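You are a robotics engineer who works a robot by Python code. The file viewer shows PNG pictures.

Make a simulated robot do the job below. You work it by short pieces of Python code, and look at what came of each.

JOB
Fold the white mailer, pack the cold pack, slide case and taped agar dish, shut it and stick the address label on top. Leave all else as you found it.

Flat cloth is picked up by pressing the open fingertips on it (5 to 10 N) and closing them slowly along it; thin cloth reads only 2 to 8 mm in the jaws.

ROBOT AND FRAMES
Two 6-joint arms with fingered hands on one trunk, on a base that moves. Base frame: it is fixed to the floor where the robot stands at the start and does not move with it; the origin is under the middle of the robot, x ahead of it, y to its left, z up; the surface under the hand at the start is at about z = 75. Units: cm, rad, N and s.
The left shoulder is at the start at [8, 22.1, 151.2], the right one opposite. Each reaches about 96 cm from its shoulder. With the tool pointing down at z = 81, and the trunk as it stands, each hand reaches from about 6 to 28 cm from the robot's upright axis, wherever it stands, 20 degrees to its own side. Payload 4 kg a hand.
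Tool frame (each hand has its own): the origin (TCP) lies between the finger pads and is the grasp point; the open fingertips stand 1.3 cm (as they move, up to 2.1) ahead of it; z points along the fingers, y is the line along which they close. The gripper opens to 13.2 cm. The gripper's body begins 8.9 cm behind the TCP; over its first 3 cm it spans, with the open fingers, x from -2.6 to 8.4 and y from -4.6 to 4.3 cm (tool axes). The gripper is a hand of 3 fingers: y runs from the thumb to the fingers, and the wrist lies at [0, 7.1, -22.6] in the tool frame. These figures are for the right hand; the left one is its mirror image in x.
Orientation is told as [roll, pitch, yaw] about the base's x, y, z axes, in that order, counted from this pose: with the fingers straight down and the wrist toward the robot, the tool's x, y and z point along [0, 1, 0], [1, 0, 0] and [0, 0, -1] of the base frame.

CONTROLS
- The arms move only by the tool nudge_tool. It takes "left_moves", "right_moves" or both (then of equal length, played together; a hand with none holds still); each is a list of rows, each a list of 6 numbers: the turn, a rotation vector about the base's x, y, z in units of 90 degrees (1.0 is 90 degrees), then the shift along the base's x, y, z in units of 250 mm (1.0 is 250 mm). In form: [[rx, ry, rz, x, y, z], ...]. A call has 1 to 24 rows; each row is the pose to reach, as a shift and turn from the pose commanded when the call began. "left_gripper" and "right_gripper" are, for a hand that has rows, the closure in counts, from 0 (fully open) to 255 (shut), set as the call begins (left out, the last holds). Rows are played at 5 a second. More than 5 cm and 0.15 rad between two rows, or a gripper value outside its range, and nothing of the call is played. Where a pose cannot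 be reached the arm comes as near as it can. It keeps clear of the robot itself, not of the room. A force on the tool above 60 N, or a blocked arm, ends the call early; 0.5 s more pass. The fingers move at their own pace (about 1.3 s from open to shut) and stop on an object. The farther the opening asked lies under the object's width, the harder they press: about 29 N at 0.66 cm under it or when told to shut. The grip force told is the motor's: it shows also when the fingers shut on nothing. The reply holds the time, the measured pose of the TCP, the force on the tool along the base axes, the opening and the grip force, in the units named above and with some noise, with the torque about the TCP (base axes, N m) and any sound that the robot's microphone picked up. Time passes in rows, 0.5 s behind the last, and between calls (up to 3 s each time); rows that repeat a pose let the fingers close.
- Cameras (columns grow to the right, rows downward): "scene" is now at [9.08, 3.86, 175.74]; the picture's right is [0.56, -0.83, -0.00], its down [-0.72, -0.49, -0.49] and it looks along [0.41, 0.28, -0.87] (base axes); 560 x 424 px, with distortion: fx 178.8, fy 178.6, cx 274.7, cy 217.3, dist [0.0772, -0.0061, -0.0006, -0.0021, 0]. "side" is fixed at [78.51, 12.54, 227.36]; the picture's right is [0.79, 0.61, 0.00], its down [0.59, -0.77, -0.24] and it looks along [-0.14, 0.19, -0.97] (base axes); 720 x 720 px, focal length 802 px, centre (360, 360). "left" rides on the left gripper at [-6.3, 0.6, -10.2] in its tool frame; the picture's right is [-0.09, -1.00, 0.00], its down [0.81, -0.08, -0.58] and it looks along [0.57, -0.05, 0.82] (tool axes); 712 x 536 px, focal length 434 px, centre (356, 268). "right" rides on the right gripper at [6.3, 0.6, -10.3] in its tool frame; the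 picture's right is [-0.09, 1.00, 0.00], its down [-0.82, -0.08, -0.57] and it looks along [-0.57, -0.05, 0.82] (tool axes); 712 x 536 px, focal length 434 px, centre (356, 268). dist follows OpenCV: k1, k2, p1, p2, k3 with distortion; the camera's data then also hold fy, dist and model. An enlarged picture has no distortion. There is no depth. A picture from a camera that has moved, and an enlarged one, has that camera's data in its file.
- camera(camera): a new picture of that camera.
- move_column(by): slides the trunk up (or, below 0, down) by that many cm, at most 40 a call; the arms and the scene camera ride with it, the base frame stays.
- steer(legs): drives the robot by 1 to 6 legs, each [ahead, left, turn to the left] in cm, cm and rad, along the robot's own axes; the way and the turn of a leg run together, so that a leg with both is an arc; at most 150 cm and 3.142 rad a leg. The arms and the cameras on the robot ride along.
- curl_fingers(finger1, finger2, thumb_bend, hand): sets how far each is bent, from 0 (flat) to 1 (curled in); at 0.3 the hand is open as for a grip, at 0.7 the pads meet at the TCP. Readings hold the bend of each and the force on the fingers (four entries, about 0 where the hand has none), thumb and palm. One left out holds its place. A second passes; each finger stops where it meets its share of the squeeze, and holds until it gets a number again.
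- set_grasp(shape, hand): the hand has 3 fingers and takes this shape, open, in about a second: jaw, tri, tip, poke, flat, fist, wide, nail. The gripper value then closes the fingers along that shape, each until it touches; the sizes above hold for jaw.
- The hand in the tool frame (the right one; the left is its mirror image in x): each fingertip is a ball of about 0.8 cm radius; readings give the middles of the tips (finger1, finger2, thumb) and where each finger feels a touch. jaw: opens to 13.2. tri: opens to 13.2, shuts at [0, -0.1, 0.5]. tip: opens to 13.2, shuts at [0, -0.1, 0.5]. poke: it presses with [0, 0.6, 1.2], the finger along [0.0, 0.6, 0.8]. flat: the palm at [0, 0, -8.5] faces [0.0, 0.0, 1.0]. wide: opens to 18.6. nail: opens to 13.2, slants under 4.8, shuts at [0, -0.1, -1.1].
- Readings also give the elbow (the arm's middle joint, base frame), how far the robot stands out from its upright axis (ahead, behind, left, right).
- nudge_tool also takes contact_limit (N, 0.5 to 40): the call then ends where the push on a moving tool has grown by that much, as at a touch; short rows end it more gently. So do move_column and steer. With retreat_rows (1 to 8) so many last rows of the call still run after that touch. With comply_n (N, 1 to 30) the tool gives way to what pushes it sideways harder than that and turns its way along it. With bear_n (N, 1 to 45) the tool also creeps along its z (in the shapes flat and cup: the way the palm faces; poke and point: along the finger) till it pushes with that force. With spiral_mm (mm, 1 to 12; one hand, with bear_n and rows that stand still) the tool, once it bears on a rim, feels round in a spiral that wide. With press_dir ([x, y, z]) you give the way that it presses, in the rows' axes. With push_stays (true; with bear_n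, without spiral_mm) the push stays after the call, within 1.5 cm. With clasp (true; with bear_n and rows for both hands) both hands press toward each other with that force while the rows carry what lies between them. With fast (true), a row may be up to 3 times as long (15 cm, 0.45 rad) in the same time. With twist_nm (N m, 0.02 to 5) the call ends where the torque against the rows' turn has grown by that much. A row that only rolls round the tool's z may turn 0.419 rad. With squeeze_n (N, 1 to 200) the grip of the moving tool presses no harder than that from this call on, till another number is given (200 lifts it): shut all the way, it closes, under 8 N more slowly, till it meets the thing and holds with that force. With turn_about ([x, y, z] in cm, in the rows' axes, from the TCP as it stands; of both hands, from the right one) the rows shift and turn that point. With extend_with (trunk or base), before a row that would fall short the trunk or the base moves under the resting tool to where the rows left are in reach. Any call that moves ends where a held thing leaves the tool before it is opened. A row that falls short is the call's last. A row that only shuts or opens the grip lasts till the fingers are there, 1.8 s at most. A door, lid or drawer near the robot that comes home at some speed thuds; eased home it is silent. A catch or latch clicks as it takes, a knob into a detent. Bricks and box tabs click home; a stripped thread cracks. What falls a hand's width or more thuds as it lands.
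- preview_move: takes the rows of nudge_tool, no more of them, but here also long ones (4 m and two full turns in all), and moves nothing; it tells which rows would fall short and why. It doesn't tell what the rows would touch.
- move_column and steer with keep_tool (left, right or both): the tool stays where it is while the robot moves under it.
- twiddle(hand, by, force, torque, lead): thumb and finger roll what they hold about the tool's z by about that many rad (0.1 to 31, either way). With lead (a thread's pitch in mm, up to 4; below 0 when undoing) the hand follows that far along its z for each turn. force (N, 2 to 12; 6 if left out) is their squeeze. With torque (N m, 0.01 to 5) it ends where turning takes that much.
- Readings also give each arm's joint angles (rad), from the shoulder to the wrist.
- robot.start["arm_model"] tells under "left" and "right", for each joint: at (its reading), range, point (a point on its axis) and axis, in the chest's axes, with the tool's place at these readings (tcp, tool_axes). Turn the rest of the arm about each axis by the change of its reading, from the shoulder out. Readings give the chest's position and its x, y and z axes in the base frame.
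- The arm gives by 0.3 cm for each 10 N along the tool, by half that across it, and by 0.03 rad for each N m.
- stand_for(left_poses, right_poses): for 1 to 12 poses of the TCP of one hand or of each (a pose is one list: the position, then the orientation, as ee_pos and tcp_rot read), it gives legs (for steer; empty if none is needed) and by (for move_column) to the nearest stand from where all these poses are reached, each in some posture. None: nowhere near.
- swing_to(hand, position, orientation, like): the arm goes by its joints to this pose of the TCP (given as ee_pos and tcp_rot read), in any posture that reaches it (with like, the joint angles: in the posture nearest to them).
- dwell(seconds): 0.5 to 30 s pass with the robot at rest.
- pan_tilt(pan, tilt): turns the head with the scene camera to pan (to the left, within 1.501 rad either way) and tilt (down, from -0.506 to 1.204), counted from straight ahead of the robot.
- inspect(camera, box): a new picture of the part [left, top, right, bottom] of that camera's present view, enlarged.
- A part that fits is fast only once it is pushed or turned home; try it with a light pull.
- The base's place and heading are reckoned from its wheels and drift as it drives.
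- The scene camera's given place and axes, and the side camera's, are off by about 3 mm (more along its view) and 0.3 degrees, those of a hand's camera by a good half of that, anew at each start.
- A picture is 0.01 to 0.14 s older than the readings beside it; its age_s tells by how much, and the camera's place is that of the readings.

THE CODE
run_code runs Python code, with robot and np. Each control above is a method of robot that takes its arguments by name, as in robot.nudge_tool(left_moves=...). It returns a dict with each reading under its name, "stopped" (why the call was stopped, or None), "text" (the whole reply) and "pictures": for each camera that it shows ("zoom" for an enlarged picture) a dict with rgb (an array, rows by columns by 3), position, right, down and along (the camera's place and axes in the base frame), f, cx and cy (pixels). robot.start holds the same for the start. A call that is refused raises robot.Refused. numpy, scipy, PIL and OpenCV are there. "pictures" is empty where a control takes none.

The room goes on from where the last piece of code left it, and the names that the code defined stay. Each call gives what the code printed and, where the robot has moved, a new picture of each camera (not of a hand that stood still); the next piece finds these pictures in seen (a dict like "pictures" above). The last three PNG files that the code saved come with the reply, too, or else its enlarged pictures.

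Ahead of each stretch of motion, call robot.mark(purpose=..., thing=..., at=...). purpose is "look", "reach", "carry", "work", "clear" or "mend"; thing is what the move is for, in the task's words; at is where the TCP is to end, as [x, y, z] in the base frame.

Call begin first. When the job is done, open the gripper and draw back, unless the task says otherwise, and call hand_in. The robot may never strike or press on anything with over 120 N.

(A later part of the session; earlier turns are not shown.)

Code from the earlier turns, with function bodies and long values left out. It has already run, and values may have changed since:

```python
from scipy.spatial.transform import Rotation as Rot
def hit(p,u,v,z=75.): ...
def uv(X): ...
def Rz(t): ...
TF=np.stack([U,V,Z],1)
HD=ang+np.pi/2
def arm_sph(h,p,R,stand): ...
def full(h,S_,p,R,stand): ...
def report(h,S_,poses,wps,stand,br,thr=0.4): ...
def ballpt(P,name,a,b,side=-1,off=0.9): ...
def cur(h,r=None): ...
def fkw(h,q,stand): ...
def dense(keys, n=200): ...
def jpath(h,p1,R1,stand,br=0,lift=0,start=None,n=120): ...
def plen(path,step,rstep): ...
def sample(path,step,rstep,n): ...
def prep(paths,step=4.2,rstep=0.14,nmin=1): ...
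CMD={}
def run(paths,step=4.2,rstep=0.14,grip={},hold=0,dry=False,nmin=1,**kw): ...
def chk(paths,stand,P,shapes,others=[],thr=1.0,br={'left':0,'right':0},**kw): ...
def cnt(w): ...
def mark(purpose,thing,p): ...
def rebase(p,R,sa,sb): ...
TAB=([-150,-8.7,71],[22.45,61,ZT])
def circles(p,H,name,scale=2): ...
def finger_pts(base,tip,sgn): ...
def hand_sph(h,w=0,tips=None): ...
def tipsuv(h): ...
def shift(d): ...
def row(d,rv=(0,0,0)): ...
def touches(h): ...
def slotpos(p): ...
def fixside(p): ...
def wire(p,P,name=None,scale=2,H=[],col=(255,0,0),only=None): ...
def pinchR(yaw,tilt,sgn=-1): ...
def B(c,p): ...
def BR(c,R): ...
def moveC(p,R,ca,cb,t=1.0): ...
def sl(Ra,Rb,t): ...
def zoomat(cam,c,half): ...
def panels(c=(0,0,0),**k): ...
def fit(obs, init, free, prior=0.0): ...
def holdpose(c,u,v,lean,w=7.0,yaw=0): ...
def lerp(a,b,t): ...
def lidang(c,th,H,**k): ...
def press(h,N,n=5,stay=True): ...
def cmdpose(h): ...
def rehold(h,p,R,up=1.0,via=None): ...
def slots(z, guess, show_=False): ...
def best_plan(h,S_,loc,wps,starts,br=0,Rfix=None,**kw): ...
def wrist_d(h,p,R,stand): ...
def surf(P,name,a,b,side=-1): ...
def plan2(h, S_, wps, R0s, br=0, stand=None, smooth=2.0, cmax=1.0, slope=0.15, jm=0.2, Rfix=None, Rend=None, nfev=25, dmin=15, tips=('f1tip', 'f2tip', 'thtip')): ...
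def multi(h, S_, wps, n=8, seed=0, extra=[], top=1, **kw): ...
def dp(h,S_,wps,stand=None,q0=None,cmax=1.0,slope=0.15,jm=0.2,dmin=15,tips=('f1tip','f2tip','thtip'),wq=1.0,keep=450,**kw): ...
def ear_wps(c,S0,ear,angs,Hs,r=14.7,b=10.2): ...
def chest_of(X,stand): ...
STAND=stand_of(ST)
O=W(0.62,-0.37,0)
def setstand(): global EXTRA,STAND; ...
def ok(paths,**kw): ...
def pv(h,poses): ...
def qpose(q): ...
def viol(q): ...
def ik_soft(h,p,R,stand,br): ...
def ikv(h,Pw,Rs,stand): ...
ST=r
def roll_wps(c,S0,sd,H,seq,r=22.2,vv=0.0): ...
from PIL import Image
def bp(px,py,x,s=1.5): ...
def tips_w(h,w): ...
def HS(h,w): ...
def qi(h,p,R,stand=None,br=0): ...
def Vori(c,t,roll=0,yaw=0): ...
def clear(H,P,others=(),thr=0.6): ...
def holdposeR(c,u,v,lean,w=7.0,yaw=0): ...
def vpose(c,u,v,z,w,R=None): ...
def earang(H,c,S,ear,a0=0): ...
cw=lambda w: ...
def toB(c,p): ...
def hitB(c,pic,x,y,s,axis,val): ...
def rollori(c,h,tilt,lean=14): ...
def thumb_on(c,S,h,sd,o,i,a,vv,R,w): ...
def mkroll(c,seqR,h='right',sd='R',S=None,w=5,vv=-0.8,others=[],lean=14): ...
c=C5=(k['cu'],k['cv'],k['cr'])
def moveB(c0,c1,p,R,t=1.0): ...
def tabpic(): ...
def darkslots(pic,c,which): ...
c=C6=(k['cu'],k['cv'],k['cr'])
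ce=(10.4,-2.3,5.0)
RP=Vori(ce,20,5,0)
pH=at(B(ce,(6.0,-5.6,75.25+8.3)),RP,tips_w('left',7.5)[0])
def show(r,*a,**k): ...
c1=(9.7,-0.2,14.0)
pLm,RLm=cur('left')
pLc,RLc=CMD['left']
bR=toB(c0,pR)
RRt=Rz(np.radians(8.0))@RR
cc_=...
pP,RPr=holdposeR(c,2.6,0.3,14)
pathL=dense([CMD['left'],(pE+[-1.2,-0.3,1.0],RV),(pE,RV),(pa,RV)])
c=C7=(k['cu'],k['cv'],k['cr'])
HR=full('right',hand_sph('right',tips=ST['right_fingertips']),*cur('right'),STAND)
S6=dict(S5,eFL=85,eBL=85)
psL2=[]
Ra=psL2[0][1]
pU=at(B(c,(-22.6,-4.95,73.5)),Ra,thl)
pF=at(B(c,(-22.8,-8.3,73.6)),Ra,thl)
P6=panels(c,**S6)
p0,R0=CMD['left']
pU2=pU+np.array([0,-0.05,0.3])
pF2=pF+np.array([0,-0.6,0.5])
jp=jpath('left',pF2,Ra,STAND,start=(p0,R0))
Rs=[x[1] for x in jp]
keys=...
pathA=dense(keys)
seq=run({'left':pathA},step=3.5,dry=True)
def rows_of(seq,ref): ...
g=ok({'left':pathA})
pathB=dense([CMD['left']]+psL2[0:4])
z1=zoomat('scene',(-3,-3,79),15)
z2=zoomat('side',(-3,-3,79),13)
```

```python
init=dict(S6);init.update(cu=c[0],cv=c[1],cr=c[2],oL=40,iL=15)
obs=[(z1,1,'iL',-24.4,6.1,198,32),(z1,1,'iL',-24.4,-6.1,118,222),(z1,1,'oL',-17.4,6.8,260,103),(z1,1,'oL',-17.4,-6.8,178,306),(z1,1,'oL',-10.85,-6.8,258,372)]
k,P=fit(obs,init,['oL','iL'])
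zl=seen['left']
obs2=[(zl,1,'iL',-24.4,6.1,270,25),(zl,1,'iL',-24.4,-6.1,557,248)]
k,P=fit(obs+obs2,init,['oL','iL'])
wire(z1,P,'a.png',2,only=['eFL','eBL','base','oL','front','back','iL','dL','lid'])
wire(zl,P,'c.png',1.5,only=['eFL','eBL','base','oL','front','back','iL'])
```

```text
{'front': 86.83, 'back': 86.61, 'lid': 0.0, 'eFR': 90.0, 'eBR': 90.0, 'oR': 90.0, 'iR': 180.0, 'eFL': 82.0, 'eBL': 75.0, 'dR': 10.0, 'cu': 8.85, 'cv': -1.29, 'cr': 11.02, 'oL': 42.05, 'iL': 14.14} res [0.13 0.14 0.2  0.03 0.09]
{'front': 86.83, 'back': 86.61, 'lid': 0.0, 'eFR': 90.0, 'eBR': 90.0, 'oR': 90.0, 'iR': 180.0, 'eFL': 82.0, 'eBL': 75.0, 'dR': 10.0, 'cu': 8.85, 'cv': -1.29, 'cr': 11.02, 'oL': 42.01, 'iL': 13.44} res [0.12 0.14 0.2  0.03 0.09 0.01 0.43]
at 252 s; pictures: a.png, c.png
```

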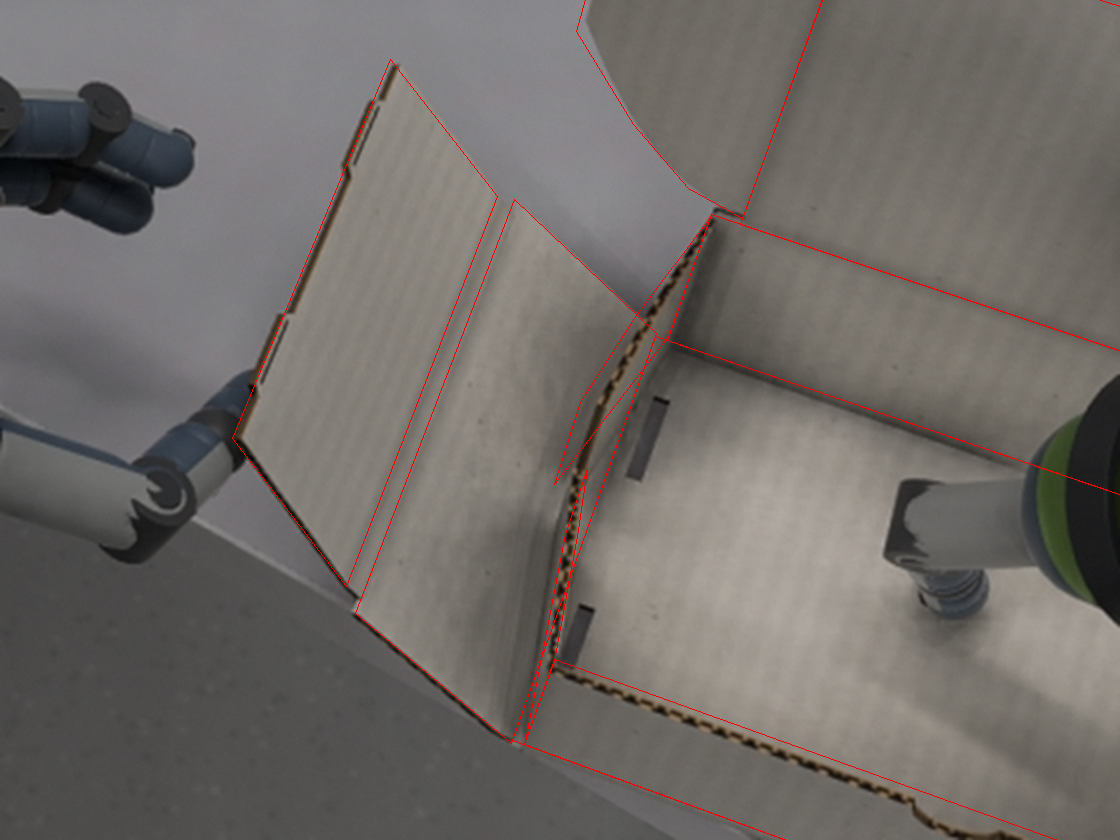

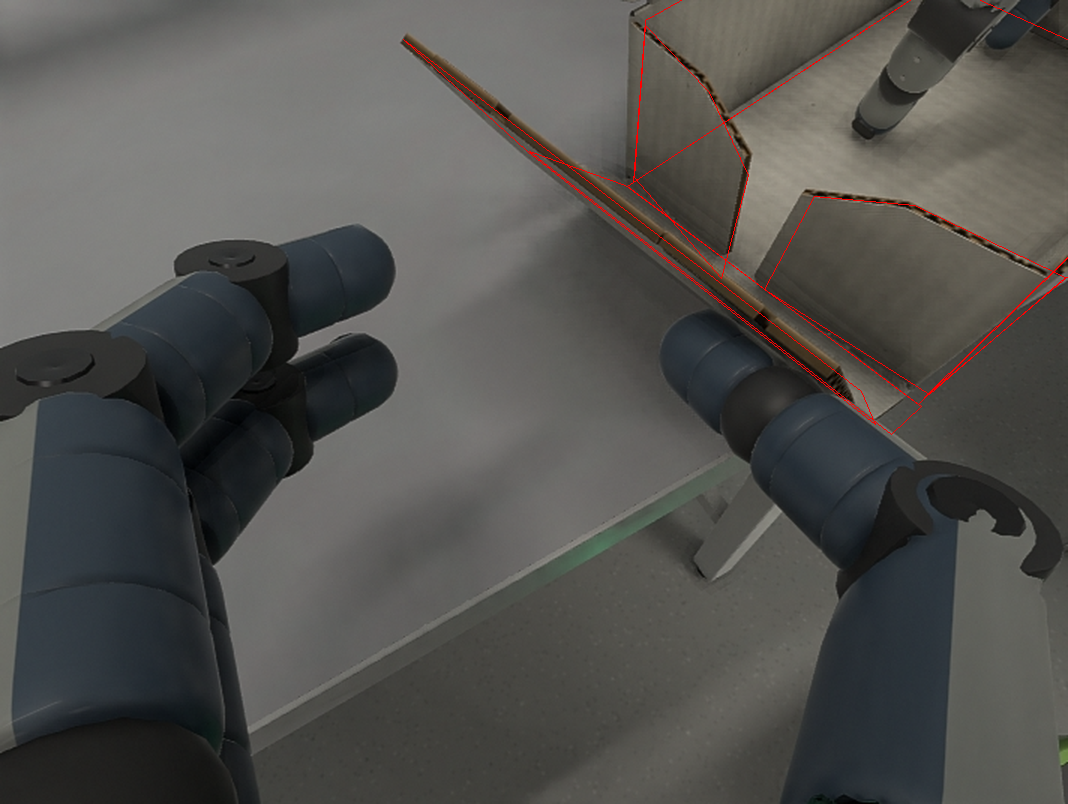

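```python
seq3=[(58,17,22.5,-2.8),(74,22,22.5,-1.8),(88,30,22.5,-1.1),(91,48,22.4,-0.8)]
ps3=[]
for (o,i,a,vv),j in zip(seq3,(4,5,6,7)):
    R=psL2[j][1];p,P=thumb_on(c,S6,'left','L',o,i,a,vv,R,5.2);ps3.append((p,R))
    print(o,i,p,psL2[j][0],toB(c,p+TF.T@R@np.array(tips_w('left',5.2)[2])),qi('left',p,R),clear(full('left',HS('left',5.2),p,R,STAND),P,[HR],0.8))
pathC=dense([CMD['left']]+ps3)
print(ok({'left':pathC}))
```

```text
58 17 [-10.35  -6.1   85.35] [-10.66  -6.16  85.64] [-16.7   -2.8   10.19] q [ 0.49 -0.11  1.66  1.16 -1.71  0.44] m 0.30 D 54 wd 34 {'th-iL': -0.0, 'thtip-iL': 0.1}
74 22 [-7.16 -5.05 86.25] [-7.39 -5.1  86.75] [-13.14  -1.8   11.46] q [ 0.34 -0.11  1.76  1.13 -1.57  0.88] m 0.44 D 52 wd 34 {'th-iL': 0.1, 'thtip-iL': -0.0}
88 30 [-3.88 -4.25 86.21] [-3.74 -4.22 86.78] [-9.64 -1.1  11.53] q [ 0.2  -0.08  1.78  1.05 -1.45  1.22] m 0.56 D 51 wd 35 {'th-iL': 0.3, 'thtip-iL': 0.0}
91 48 [-2.09 -4.02 85.49] [-2.08 -4.01 85.84] [-7.77 -0.8  10.67] q [ 0.11 -0.04  1.78  0.94 -1.39  1.47] m 0.62 D 51 wd 37 {'th-iL': 0.5, 'thtip-iL': 0.0}
True
at 252 s; pictures: scene, side
```

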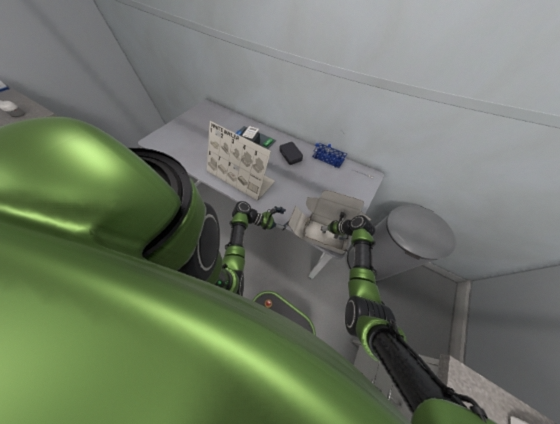

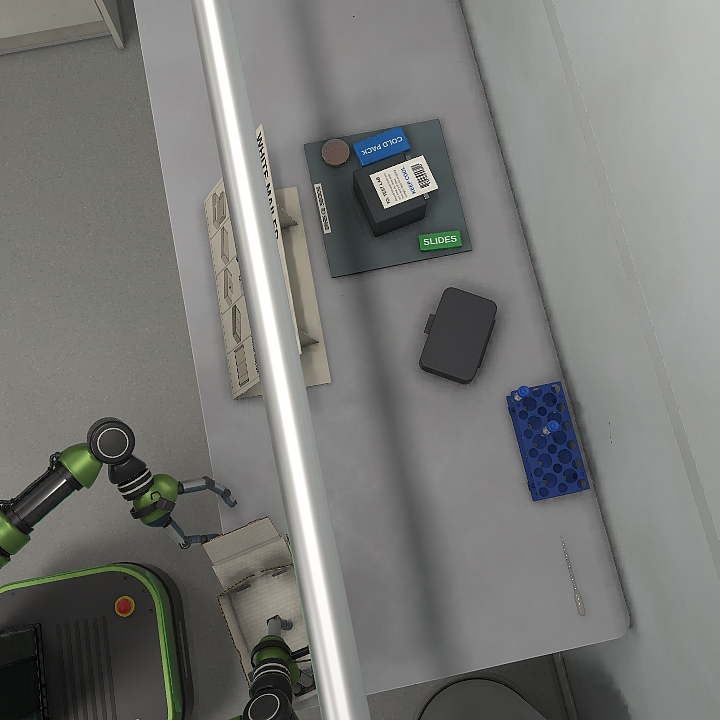

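```python
mark('work','left side wall of the mailer',ps3[-1][0])
r=run({'left':pathC},step=2.0)
touches('left')
z1=zoomat('scene',(1,-2,81),15);Image.fromarray(z1['rgb'].astype(np.uint8)).save('a.png')
z2=zoomat('side',(1,-2,81),13);Image.fromarray(z2['rgb'].astype(np.uint8)).save('b.png')
```

```text
t 254.8 stopped: None | base [41.9, -52.79, 0.839] chest [41.88, -53.15, 140.11]
  left uvz [-2.2  -4.2  85.49] z [ 0.19  0.38 -0.91] y [-0.97 -0.09 -0.23] F [-1.54 -0.66  1.  ] w 5.17 g 0.2 ff [0.1, 0.0, 0.1, 0.1, 2.4, 0.0]
  right uvz [11.72  1.35 76.9 ] z [-0.04  0.24 -0.97] y [0.96 0.27 0.03] F [ 3.33 -3.87 26.  ] w 6.98 g 0.1 ff [0.1, 12.6, 0.0, 0.0, 14.1, 0.1]
  >> left joints allow a turn about the tool's z of: [1.047, -1.222]
   touch left [ 0.48 -3.7   1.38] rel [ 0.51 -0.32  0.97] 1.14 at [ 1.72 -3.8  84.94]
at 255 s; pictures: scene, left, side, a.png, b.png
```

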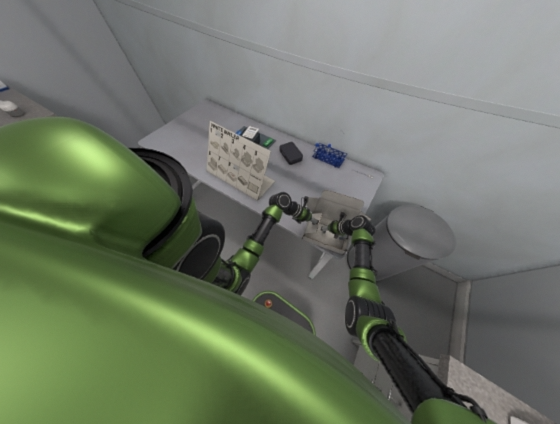

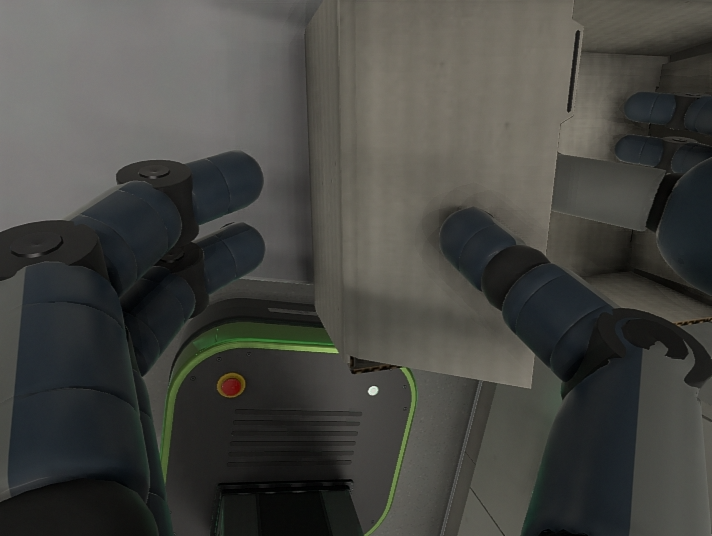

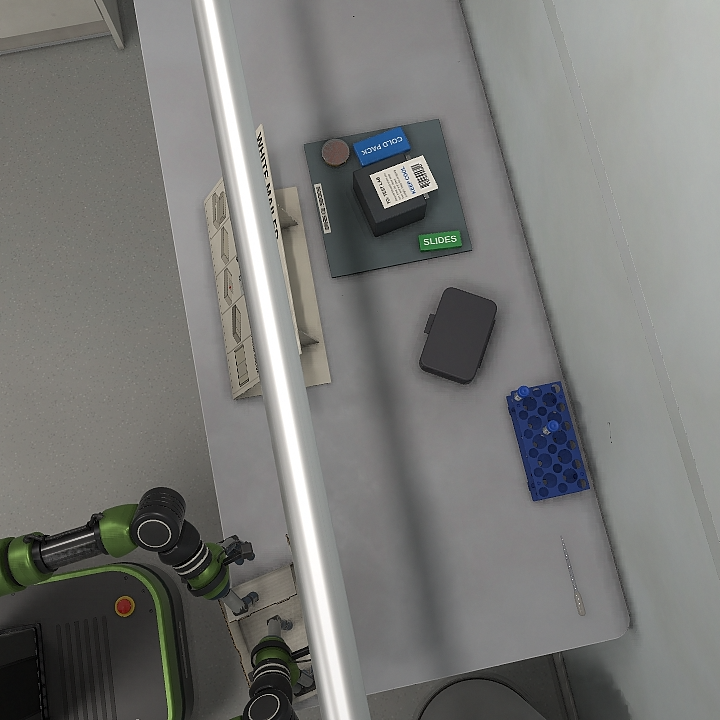

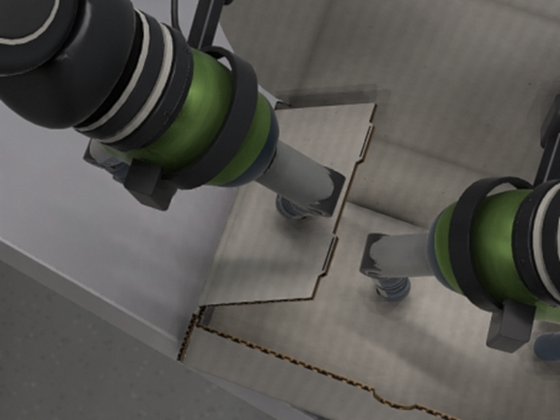

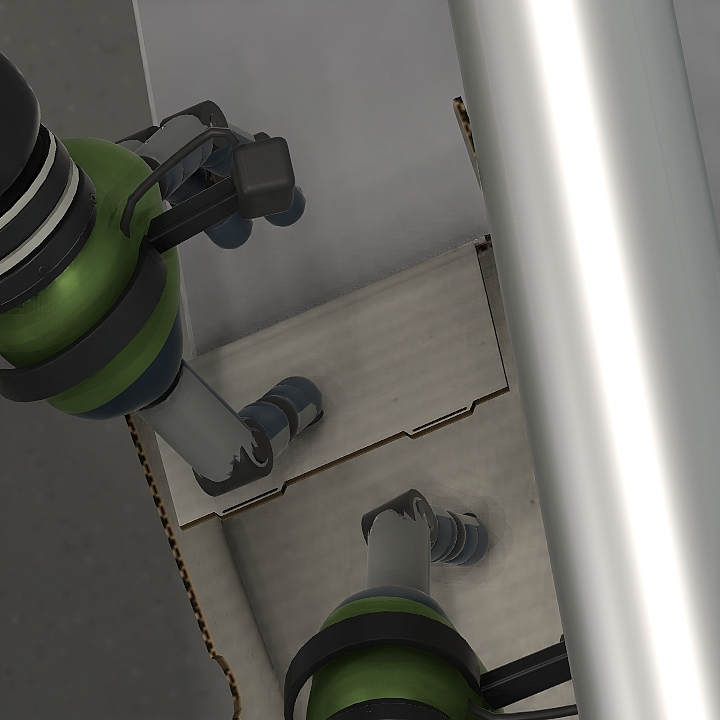

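```python
init=dict(S6);init.update(cu=c[0],cv=c[1],cr=c[2],oL=90,iL=55,eFL=90,eBL=90)
obs=[(z1,1,'iL',-24.4,6.1,375,103),(z1,1,'iL',-24.4,-6.1,314,298),(z1,1,'oL',-10.85,-6.8,180,358),(z1,1,'iL',-18.05,-6.4,202,306)]
k,P=fit(obs,init,['oL','iL'])
k,P=fit(obs,init,['oL','iL','cu','cv'])
wire(z1,P,'a.png',2,only=['base','oL','front','back','iL','dL','lid'])
names=[n for n in globals() if not n.startswith('_')]
print(names[-150:])
```

```text
{'front': 86.83, 'back': 86.61, 'lid': 0.0, 'eFR': 90.0, 'eBR': 90.0, 'oR': 90.0, 'iR': 180.0, 'eFL': 90.0, 'eBL': 90.0, 'dR': 10.0, 'cu': 8.85, 'cv': -1.29, 'cr': 11.02, 'oL': 89.61, 'iL': 51.25} res [0.03 0.07 0.23 0.11]
{'front': 86.83, 'back': 86.61, 'lid': 0.0, 'eFR': 90.0, 'eBR': 90.0, 'oR': 90.0, 'iR': 180.0, 'eFL': 90.0, 'eBL': 90.0, 'dR': 10.0, 'cu': 8.82, 'cv': -1.22, 'cr': 11.02, 'oL': 89.44, 'iL': 52.22} res [0.05 0.04 0.17 0.18]
['obsR', 'i0', 'kL', 'kR_', 'EX0', 'setstand', 'Rf', 'psE', 'ok', 'c0', 'pre', 'jp', 'pv', 'qpose', 'nm', 'dq', 'q1', 'viol', 'Pf', 'wT', 'psT', 'Pm', 'P2_', 'pth', 'ps2', 'f', 'cpos', 'cr', 'cd', 'ca', 'w', 'tips_w', 'HS', 'qi', 'ys', 'l', 'Vori', 'S_', 'roll', 'zA', 'Pg', 'Rmid', 'Prest', 'cc', 'LW', 'C2', 'holdposeR', 'RV', 'vpose', 'earang', 'Pn', 'pL0', 'RL0', 'pR0', 'RR0', 'pE', 'pathL', 'pathR', 'p1', 'p2', 'p3', 'cw', 'RW', 'ZL2', 'C3', 'toB', 'hitB', 'xy', 'S3', 'rollori', 'thumb_on', 'pA', 'P3', 'C4', 'mkroll', 'pc', 'tR', 'tL', 'C5', 'RR2', 'z4', 'v_', 'zs', 'moveB', 'c1', 'ts', 'tabpic', 'darkslots', 'o1', 'C6', 'S4', 'P4', 'pa', 'pb', 'ce', 'RP', 'pH', 'pu', 'path2', 'full_', 'fc', 'SLn', 'f1', 'z_', 'pc_', 'pLm', 'RLm', 'pLc', 'RLc', 'bR', 'RRt', 'S5', 'cc_', 'pP', 'RPr', 'Rm2', 'good', 'C7', 'P5', 'S6', 'SL5', 'seqL', 'wpsL', 'psL', 'zE', 'Rfin', 'seq2', 'Rs', 'psL2', 'vv', 'thl',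 'pU', 'pF', 'pb1', 'kA', 'pathA', 'P6', 'lift', 'pF2', 'zl', 'pU2', 'keys', 'g', 'pathB', 'init', 'obs2', 'seq3', 'ps3', 'j', 'pathC']
at 255 s; pictures: a.png
```

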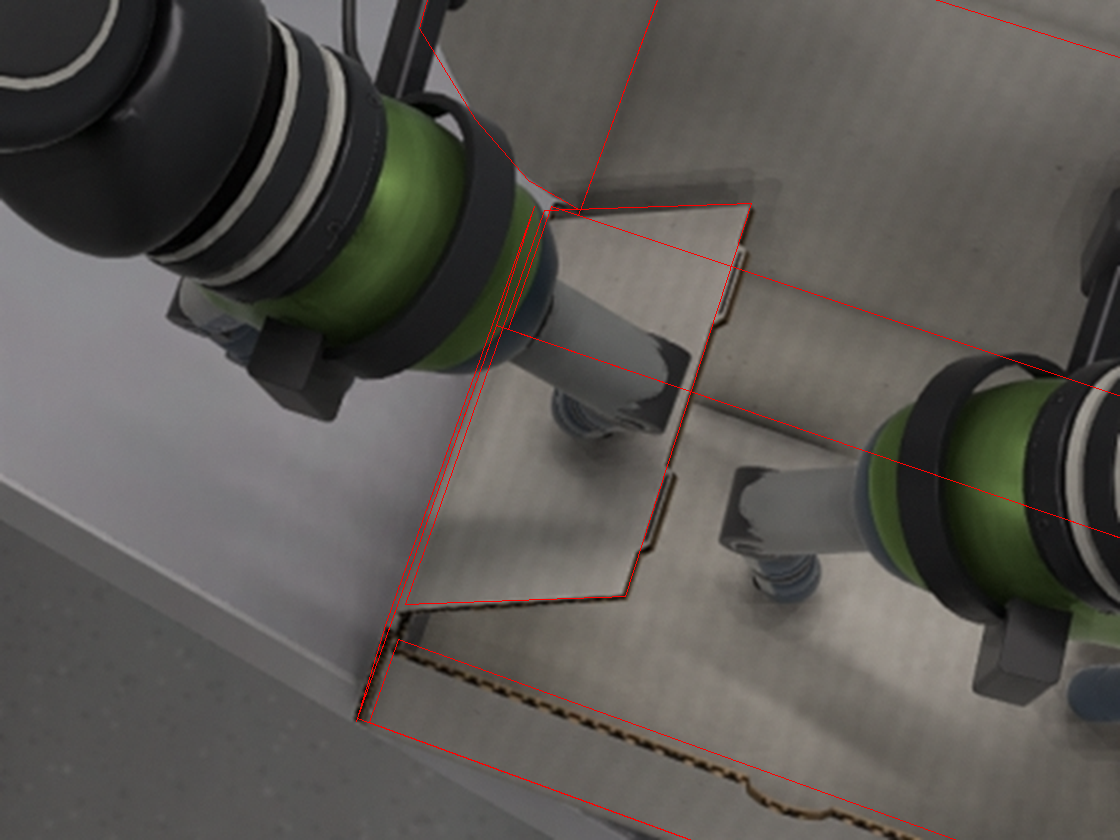

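```python
def desc(nm_,cb,p,R):
    Rb=Rz(np.radians(-cb[2]))@TF.T@R;print(nm_,'box',toB(cb,p),'z',Rb[:,2],'y',Rb[:,1],'x',Rb[:,0])
print('C5',C5,'C6',C6,'C7',C7,'c1',c1,'ce',ce,'cc_',cc_)
for nm_,p_,R_ in (('pP/RPr',pP,RPr),('pLc',pLc,RLc),('pLm',pLm,RLm),('pH/RP',pH,RP)):
    for cb in (C6,C7): desc(nm_,cb,p_,R_)
print(bR,RRt)
for p_,R_ in pathL[::40]: desc('pathL',C7,p_,R_)
```

```text
C5 (np.float64(14.39360372840064), np.float64(-2.8821138807954614), np.float64(-8.191058995694112)) C6 (np.float64(10.506932477514551), np.float64(-1.2263746861916458), np.float64(-0.93738871640342)) C7 (np.float64(8.84870316799045), np.float64(-1.2887812479395078), np.float64(11.01812225611082)) c1 (9.7, -0.2, 14.0) ce (10.4, -2.3, 5.0) cc_ (9.7, -0.2, 14.0)
pP/RPr box [1.38 2.4  1.63] z [-0.04  0.24 -0.97] y [0.96 0.29 0.03] x [-0.28  0.93  0.24]
pP/RPr box [3.48 1.8  1.63] z [ 0.01  0.24 -0.97] y [1.   0.08 0.03] x [-0.09  0.97  0.24]
pLc box [10.34 -1.22  7.37] z [ 0.93  0.1  -0.34] y [ 0.07 -0.99 -0.08] x [ 0.35 -0.05  0.94]
pLc box [11.5  -3.59  7.37] z [ 0.93 -0.1  -0.34] y [-0.13 -0.99 -0.08] x [ 0.33 -0.12  0.94]
pLm box [10.37 -1.09  8.55] z [ 0.94  0.09 -0.32] y [ 0.08 -1.   -0.03] x [ 0.32 -0.01  0.95]
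pLm box [11.55 -3.47  8.55] z [ 0.94 -0.11 -0.32] y [-0.13 -0.99 -0.03] x [ 0.31 -0.07  0.95]
pH/RP box [ 6.09 -1.56  9.93] z [ 0.93  0.1  -0.34] y [ 0.07 -0.99 -0.08] x [ 0.35 -0.05  0.94]
pH/RP box [ 7.27 -3.04  9.93] z [ 0.93 -0.1  -0.34] y [-0.13 -0.99 -0.08] x [ 0.33 -0.12  0.94]
[11.38 -0.85  2.54] [[ 0.42  0.9   0.11]
 [ 0.87 -0.44  0.22]
 [ 0.25 -0.   -0.97]]
pathL box [-19.27  -0.3    8.63] z [ 0.86 -0.01 -0.52] y [-0.06 -1.   -0.07] x [ 0.51 -0.09  0.85]
pathL box [-18.76  -0.64   6.8 ] z [ 0.85  0.   -0.53] y [-0.04 -1.   -0.07] x [ 0.53 -0.08  0.85]
pathL box [-17.89  -0.86   5.29] z [ 0.84  0.02 -0.54] y [-0.01 -1.   -0.06] x [ 0.54 -0.06  0.84]
pathL box [-16.6   -0.85   4.  ] z [ 0.84  0.02 -0.54] y [-0.01 -1.   -0.06] x [ 0.55 -0.05  0.84]
pathL box [-14.94  -0.77   3.98] z [ 0.84  0.02 -0.54] y [-0.01 -1.   -0.06] x [ 0.55 -0.05  0.84]
at 255 s; pictures: none, as the robot has not moved
```

```python
print(ST['stands out'],ST['chest position'],ST['chest axes'],ST['trunk travel left (down, up)'])
print(robot.start['text'][:1500])
print(O,TF,HD,TAB)
zs=robot.inspect(camera='scene',box=[120,60,460,340])['pictures']['zoom'];Image.fromarray(zs['rgb'].astype(np.uint8)).resize((1120,int(1120*zs['rgb'].shape[0]/zs['rgb'].shape[1])),Image.LANCZOS).save('a.png')
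Image.fromarray(robot.start['pictures']['scene']['rgb'].astype(np.uint8)).resize((1120,848),Image.LANCZOS).save('b.png')
Image.fromarray(robot.start['pictures']['side']['rgb'].astype(np.uint8)).save('c.png')
```

```text
[65.0, 29.0, 32.1, 31.0] [41.88, -53.15, 140.11] [[0.6663, 0.7457, 0.0009], [-0.7457, 0.6663, -0.0004], [-0.0009, -0.0004, 1.0]] [-65.3, 18.7]
clock: 0.0
left_ee_pos: [72.82, 22.16, 98.04]
left_tcp_rot: [-0.002, -0.499, -0.001]
left_ft_force: [-0.3, -0.6, -0.1]
left_moment: [0.01, 0.0, 0.0]
left_grip_width: 13.18
left_grip_force: 0.0
left_shape: jaw
left_bend: [0.3, 0.3, 0.3]
left_finger forces: [0.0, 0.0, 0.1, 0.0, 0.0, 0.0]
left_fingertips: [[-1.1, 7.45, 0.48], [1.22, 7.41, 0.56], [0.05, -7.54, 0.38]]
left_joint angles: [0.0, 0.641, 0.0, 0.986, 0.0, -1.824, 0.0]
left_elbow: [33.56, 22.13, 123.18]
right_ee_pos: [53.51, 7.83, 93.07]
right_tcp_rot: [-0.003, 0.001, 0.0]
right_ft_force: [-0.2, 0.5, -0.3]
right_moment: [0.0, 0.01, 0.01]
right_grip_width: 13.19
right_grip_force: 0.1
right_shape: jaw
right_bend: [0.3, 0.3, 0.3]
right_finger forces: [0.1, 0.0, 0.0, 0.0, 0.0, 0.0]
right_fingertips: [[1.3, 7.42, 0.44], [-1.21, 7.44, 0.47], [0.01, -7.47, 0.4]]
right_joint angles: [-0.52, 0.691, 0.0, 0.726, 0.361, -2.019, 0.576]
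right_elbow: [31.15, -8.59, 124.5]
trunk travel left (down, up): [-76.4, 7.6]
robot x, y, heading: [-0.13, 0.01, 0.001]
stands out: [80.7, 29.0, 29.4, 31.7]
chest position: [0.48, 0.13, 151.17]
chest axes: [[1.0, 0.0, -0.0034], [0.0, 1.0, -0.0008], [0.0034, 0.0008, 1.0]]
head pan, tilt: [0.595, 1.054]
[70.73 -1.69  0.  ] [[ 0.76  0.65  0.  ]
 [-0.65  0.76  0.  ]
 [ 0.    0.    1.  ]] 0.8604473212332044 ([-150, -8.7, 71], [22.45, 61, 75.1])
at 255 s; pictures: a.png, b.png, c.png
```

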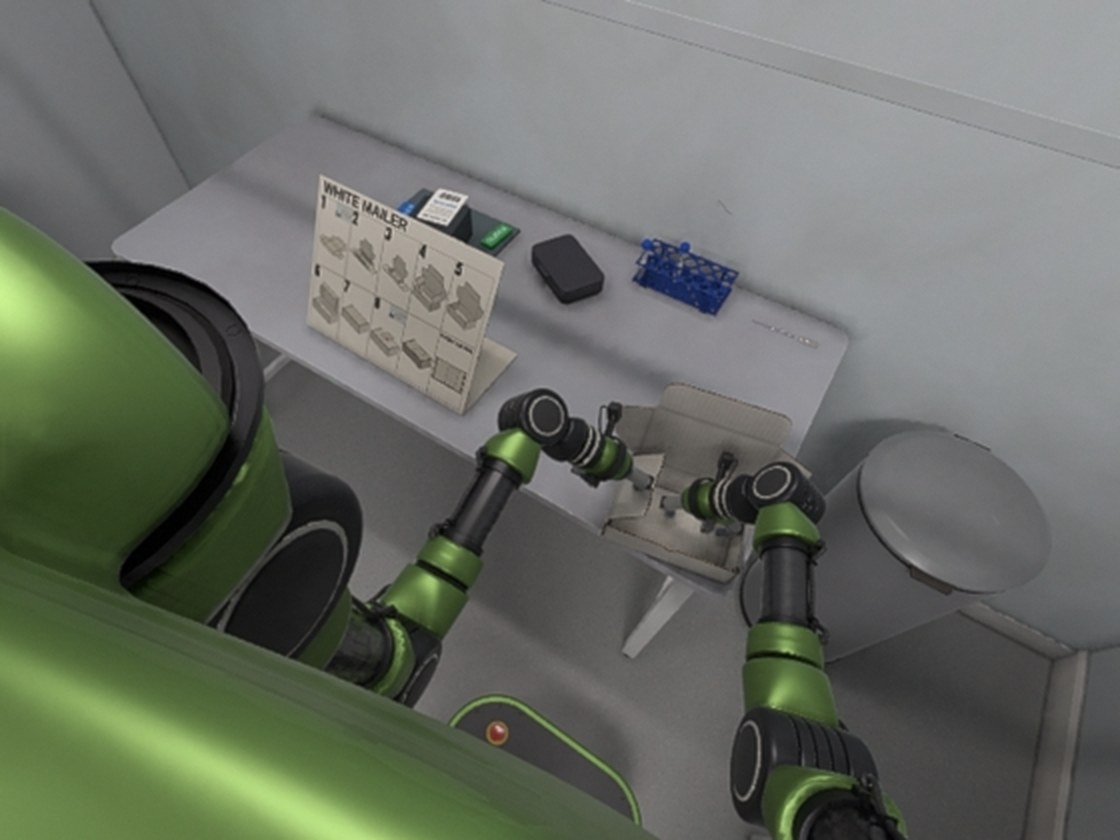

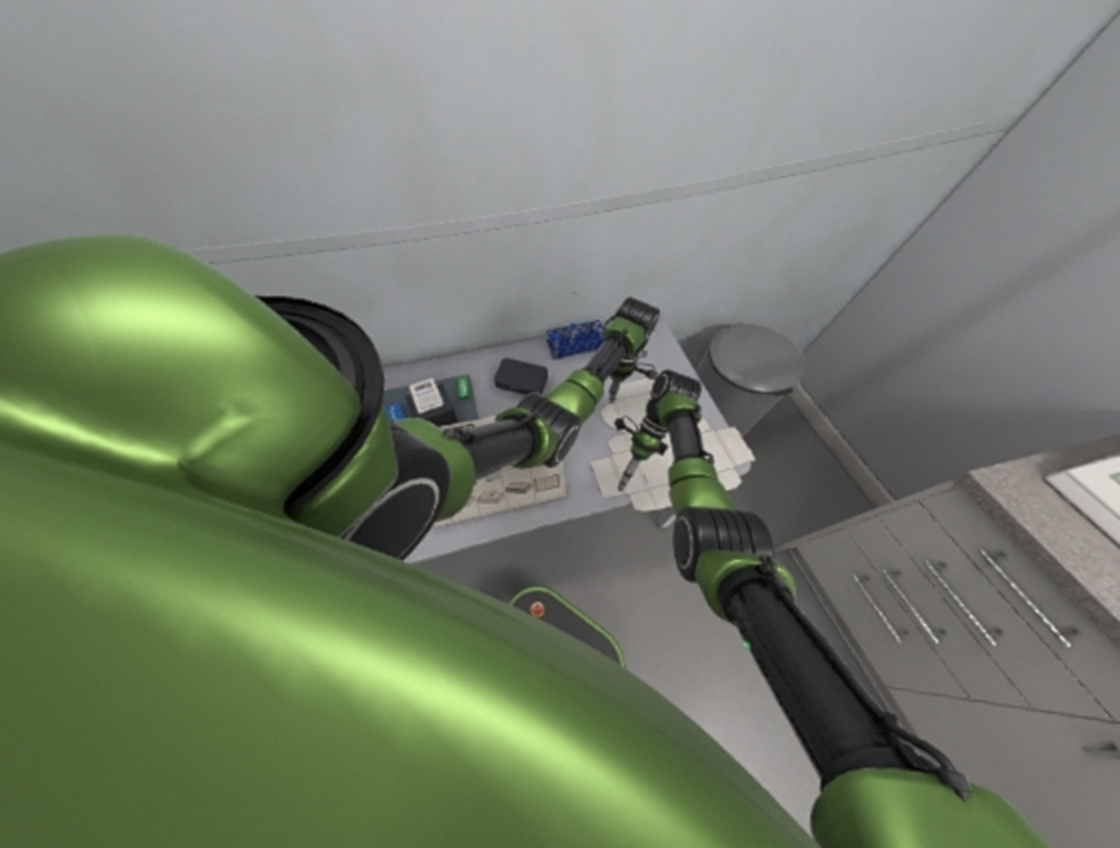

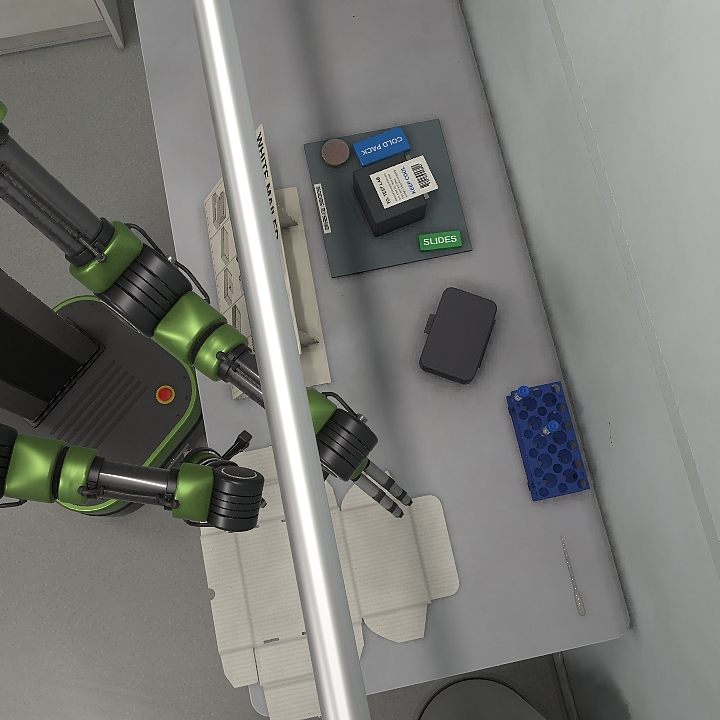

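```python
S7=dict(S6);S7.update(eFL=90,eBL=90,oL=90,iL=180)
wL=4.4
seq4=[(91,72,22.4,-0.8,8),(91,95,22.2,-0.8,2),(91,115,22.3,-0.8,0),(91,133,22.4,-0.8,0)]
ps4=[]
for o,i,a,vv,t in seq4:
    R=psL2[8][1] if i==72 else rollori(c,'left',t,14);p,P=thumb_on(c,S7,'left','L',o,i,a,vv,R,wL);ps4.append((p,R))
    print(o,i,toB(c,p),[toB(c,p+TF.T@R@np.array(x)) for x in tips_w('left',wL)],qi('left',p,R),clear(full('left',HS('left',wL),p,R,STAND),P,[HR],0.8))
Mx=np.diag([-1.,1,1])
def mirrorpose(cb_from,p,R,cb_to):
    b=toB(cb_from,p);Rb=Rz(np.radians(-cb_from[2]))@TF.T@R
    Rm=Mx@Rb@Mx
    return B(cb_to,(-b[0],b[1],75.25+b[2])),TF@Rz(np.radians(cb_to[2]))@Rm
for cF in [(7,3,0),(5,3,0),(5,3,11),(2,3,5),(7,2,11),(5,3,-10)]:
    pr,Rr=mirrorpose(C6,pLc,RLc,cF);Rp=rollori(cF,'left',0,14);pp=B(cF,(-10.5,-0.8,75.25+2.8))
    HLp=full('left',HS('left',0.7),pp,Rp,STAND)
    print(cF,pr,qi('right',pr,Rr),'| L',qi('left',pp,Rp),clear(full('right',HS('right',7.5),pr,Rr,STAND),panels(cF,**S7),[HLp],0.8))
print([toB(cF,pr+TF.T@Rr@np.array(x)) for x in tips_w('right',7.5)])
print(qi('right',*cur('right')),ST['right_joint angles'])
```

```text
91 72 [-9.58 -0.79  9.16] [array([-12.52,   0.59,   8.63]), array([-12.52,  -1.65,   7.96]), array([-6.45, -0.8 ,  9.2 ])] q [ 0.   -0.01  1.76  0.79 -1.34  1.63] m 0.67 D 52 wd 38 {'th-iL': 0.7, 'thtip-iL': 0.0}
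91 95 [-9.14 -0.9   7.74] [array([-12.18,   0.35,   7.46]), array([-12.16,  -1.92,   6.89]), array([-6.03, -0.8 ,  7.44])] q [-0.07  0.02  1.72  0.66 -1.33  1.74] m 0.68 D 53 wd 39 {'f2tip-oL': 0.6, 'f2tip-sL': 0.6, 'thtip-iL': -0.0, 'th-other': 0.5, 'thtip-other': 0.7}
91 115 [-9.07 -0.9   6.24] [array([-12.12,   0.35,   6.07]), array([-12.12,  -1.92,   5.5 ]), array([-5.97, -0.8 ,  5.83])] q [-0.09  0.02  1.68  0.62 -1.3   1.74] m 0.71 D 54 wd 39 {'f2tip-eFL': 0.7, 'f1tip-oL': 0.5, 'f2tip-oL': 0.5, 'f1tip-sL': 0.6, 'thtip-iL': -0.0, 'th-other': 0.1, 'thtip-other': 0.5}
91 133 [-9.48 -0.9   4.83] [array([-12.53,   0.35,   4.66]), array([-12.53,  -1.92,   4.09]), array([-6.38, -0.8 ,  4.42])] q [-0.08  0.02  1.64  0.63 -1.27  1.7 ] m 0.74 D 55 wd 39 {'thtip-iL': 0.0, 'th-other': -0.0}
(7, 3, 0) [-3.34  1.78 82.62] q [-0.39  0.33  0.86  1.95 -0.4   2.36] m 0.56 D 68 wd 46 | L q [ 0.03  0.22  1.32  0.72 -1.37  1.39] m 0.63 D 61 wd 46 {'f1-front': -0.5, 'f1tip-front': 0.4, 'f1-eFL': -0.3, 'f1tip-eFL': -0.7, 'thtip-eBL': 0.5, 'f1-oL': 0.0, 'f1tip-oL': -0.8, 'f2-oL': 0.8, 'f2tip-oL': 0.6, 'thtip-oL': 0.3, 'f1-sL': -0.3, 'f1tip-sL': -0.1, 'f2-sL': 0.7, 'f2tip-sL': 0.6, 'th-sL': 0.6, 'thtip-sL': 0.2, 'f1-iL': -0.6, 'f1tip-iL': -0.4, 'th-iL': 0.6, 'thtip-iL': 0.2}
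(5, 3, 0) [-5.34  1.78 82.62] q [-0.43  0.36  0.82  2.04 -0.37  2.28] m 0.52 D 69 wd 47 | L q [ 0.08  0.23  1.32  0.73 -1.4   1.35] m 0.60 D 61 wd 46 {'f1-front': -0.5, 'f1tip-front': 0.4, 'f1-eFL': -0.3, 'f1tip-eFL': -0.7, 'thtip-eBL': 0.5, 'f1-oL': 0.0, 'f1tip-oL': -0.8, 'f2-oL': 0.8, 'f2tip-oL': 0.6, 'thtip-oL': 0.3, 'f1-sL': -0.3, 'f1tip-sL': -0.1, 'f2-sL': 0.7, 'f2tip-sL': 0.6, 'th-sL': 0.6, 'thtip-sL': 0.2, 'f1-iL': -0.6, 'f1tip-iL': -0.4, 'th-iL': 0.6, 'thtip-iL': 0.2}
(5, 3, 11) [-4.91 -0.17 82.62] q [-0.38  0.41  0.73  1.84 -0.59  2.39] m 0.43 D 70 wd 48 | L q [ 0.04  0.13  1.44  0.68 -1.28  1.55] m 0.73 D 59 wd 43 {'f1-front': -0.5, 'f1tip-front': 0.4, 'f1-eFL': -0.3, 'f1tip-eFL': -0.7, 'thtip-eBL': 0.5, 'f1-oL': 0.0, 'f1tip-oL': -0.8, 'f2-oL': 0.8, 'f2tip-oL': 0.6, 'thtip-oL': 0.3, 'f1-sL': -0.3, 'f1tip-sL': -0.1, 'f2-sL': 0.7, 'f2tip-sL': 0.6, 'th-sL': 0.6, 'thtip-sL': 0.2, 'f1-iL': -0.6, 'f1tip-iL': -0.4, 'th-iL': 0.6, 'thtip-iL': 0.2}
(2, 3, 5) [-8.19  0.88 82.62] q [-0.47  0.44  0.69  2.06 -0.44  2.23] m 0.39 D 70 wd 49 | L q [ 0.13  0.19  1.37  0.72 -1.39  1.39] m 0.62 D 60 wd 45 {'f1-front': -0.5, 'f1tip-front': 0.4, 'f1-eFL': -0.3, 'f1tip-eFL': -0.7, 'thtip-eBL': 0.5, 'f1-oL': 0.0, 'f1tip-oL': -0.8, 'f2-oL': 0.8, 'f2tip-oL': 0.6, 'thtip-oL': 0.3, 'f1-sL': -0.3, 'f1tip-sL': -0.1, 'f2-sL': 0.7, 'f2tip-sL': 0.6, 'th-sL': 0.6, 'thtip-sL': 0.2, 'f1-iL': -0.6, 'f1tip-iL': -0.4, 'th-iL': 0.6, 'thtip-iL': 0.2}
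(7, 2, 11) [-2.91 -1.17 82.62] q [-0.35  0.35  0.84  1.76 -0.61  2.47] m 0.53 D 69 wd 47 | L q [-0.    0.1   1.48  0.67 -1.26  1.59] m 0.75 D 58 wd 42 {'f1-front': -0.5, 'f1tip-front': 0.4, 'f1-eFL': -0.3, 'f1tip-eFL': -0.7, 'thtip-eBL': 0.5, 'f1-oL': 0.0, 'f1tip-oL': -0.8, 'f2-oL': 0.8, 'f2tip-oL': 0.6, 'thtip-oL': 0.3, 'f1-sL': -0.3, 'f1tip-sL': -0.1, 'f2-sL': 0.7, 'f2tip-sL': 0.6, 'th-sL': 0.6, 'thtip-sL': 0.2, 'f1-iL': -0.6, 'f1tip-iL': -0.4, 'th-iL': 0.6, 'thtip-iL': 0.2}
(5, 3, -10) [-5.39  3.59 82.62] q [-0.49  0.33  0.86  2.58 -0.2   1.81] m 0.29 D 68 wd 46 | L q [ 0.09  0.32  1.18  0.74 -1.5   1.19] m 0.51 D 64 wd 50 {'f1-front': -0.5, 'f1tip-front': 0.4, 'f1-eFL': -0.3, 'f1tip-eFL': -0.7, 'thtip-eBL': 0.5, 'f1-oL': 0.0, 'f1tip-oL': -0.8, 'f2-oL': 0.8, 'f2tip-oL': 0.6, 'thtip-oL': 0.3, 'f1-sL': -0.3, 'f1tip-sL': -0.1, 'f2-sL': 0.7, 'f2tip-sL': 0.6, 'th-sL': 0.6, 'thtip-sL': 0.2, 'f1-iL': -0.6, 'f1tip-iL': -0.4, 'th-iL': 0.6, 'thtip-iL': 0.2}
[array([-10.71,  -5.69,   5.74]), array([-11.52,  -5.81,   7.93]), array([-10.39,   3.44,   7.61])]
q [-0.32  0.36  1.1   0.7  -1.29  1.35] m 0.72 D 65 wd 51 [-0.311, 0.358, 0.0, 1.112, 0.695, -1.295, 1.358]
at 255 s; pictures: none, as the robot has not moved
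```

```python
for x,y in ((622,652),(634,658),(665,580),(695,592),(268,372),(290,357)):
    print((x,y),[uv(hit(zs,x/2,y/2,z)) for z in (0,4)])
for x,y in ((505,697),(460,715),(560,725),(620,780),(637,820)):
    print('base',(x,y),[uv(hit(zs,x/2,y/2,z))-uv([41.9,-52.79,0]) for z in (22,30)])
print(uv([41.9,-52.79,0]))
zg=zoomat('side',(-69,36,78),24);Image.fromarray(zg['rgb'].astype(np.uint8)).resize((1080,1080),Image.LANCZOS).save('a.png')
```

```text
(622, 652) [array([15.37, -5.18,  0.  ]), array([15.19, -6.25,  4.  ])]
(634, 658) [array([18.99, -4.79,  0.  ]), array([18.73, -5.87,  4.  ])]
(665, 580) [array([16.42, 20.81,  0.  ]), array([16.22, 19.1 ,  4.  ])]
(695, 592) [array([25.61, 22.34,  0.  ]), array([25.18, 20.6 ,  4.  ])]
(268, 372) [array([-143.39,   12.83,    0.  ]), array([-139.71,   11.32,    4.  ])]
(290, 357) [array([-141.67,   22.65,    0.  ]), array([-138.04,   20.9 ,    4.  ])]
base (505, 697) [array([-15.56,  22.05,  22.  ]), array([-14.88,  21.27,  30.  ])]
base (460, 715) [array([-22.22,  13.02,  22.  ]), array([-21.17,  12.74,  30.  ])]
base (560, 725) [array([-1.47, 23.96, 22.  ]), array([-1.58, 23.08, 30.  ])]
base (620, 780) [array([15.46, 21.66, 22.  ]), array([14.4, 20.9, 30. ])]
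base (637, 820) [array([22.07, 16.96, 22.  ]), array([20.64, 16.46, 30.  ])]
[ 11.46 -57.54   0.  ]
at 255 s; pictures: a.png
```

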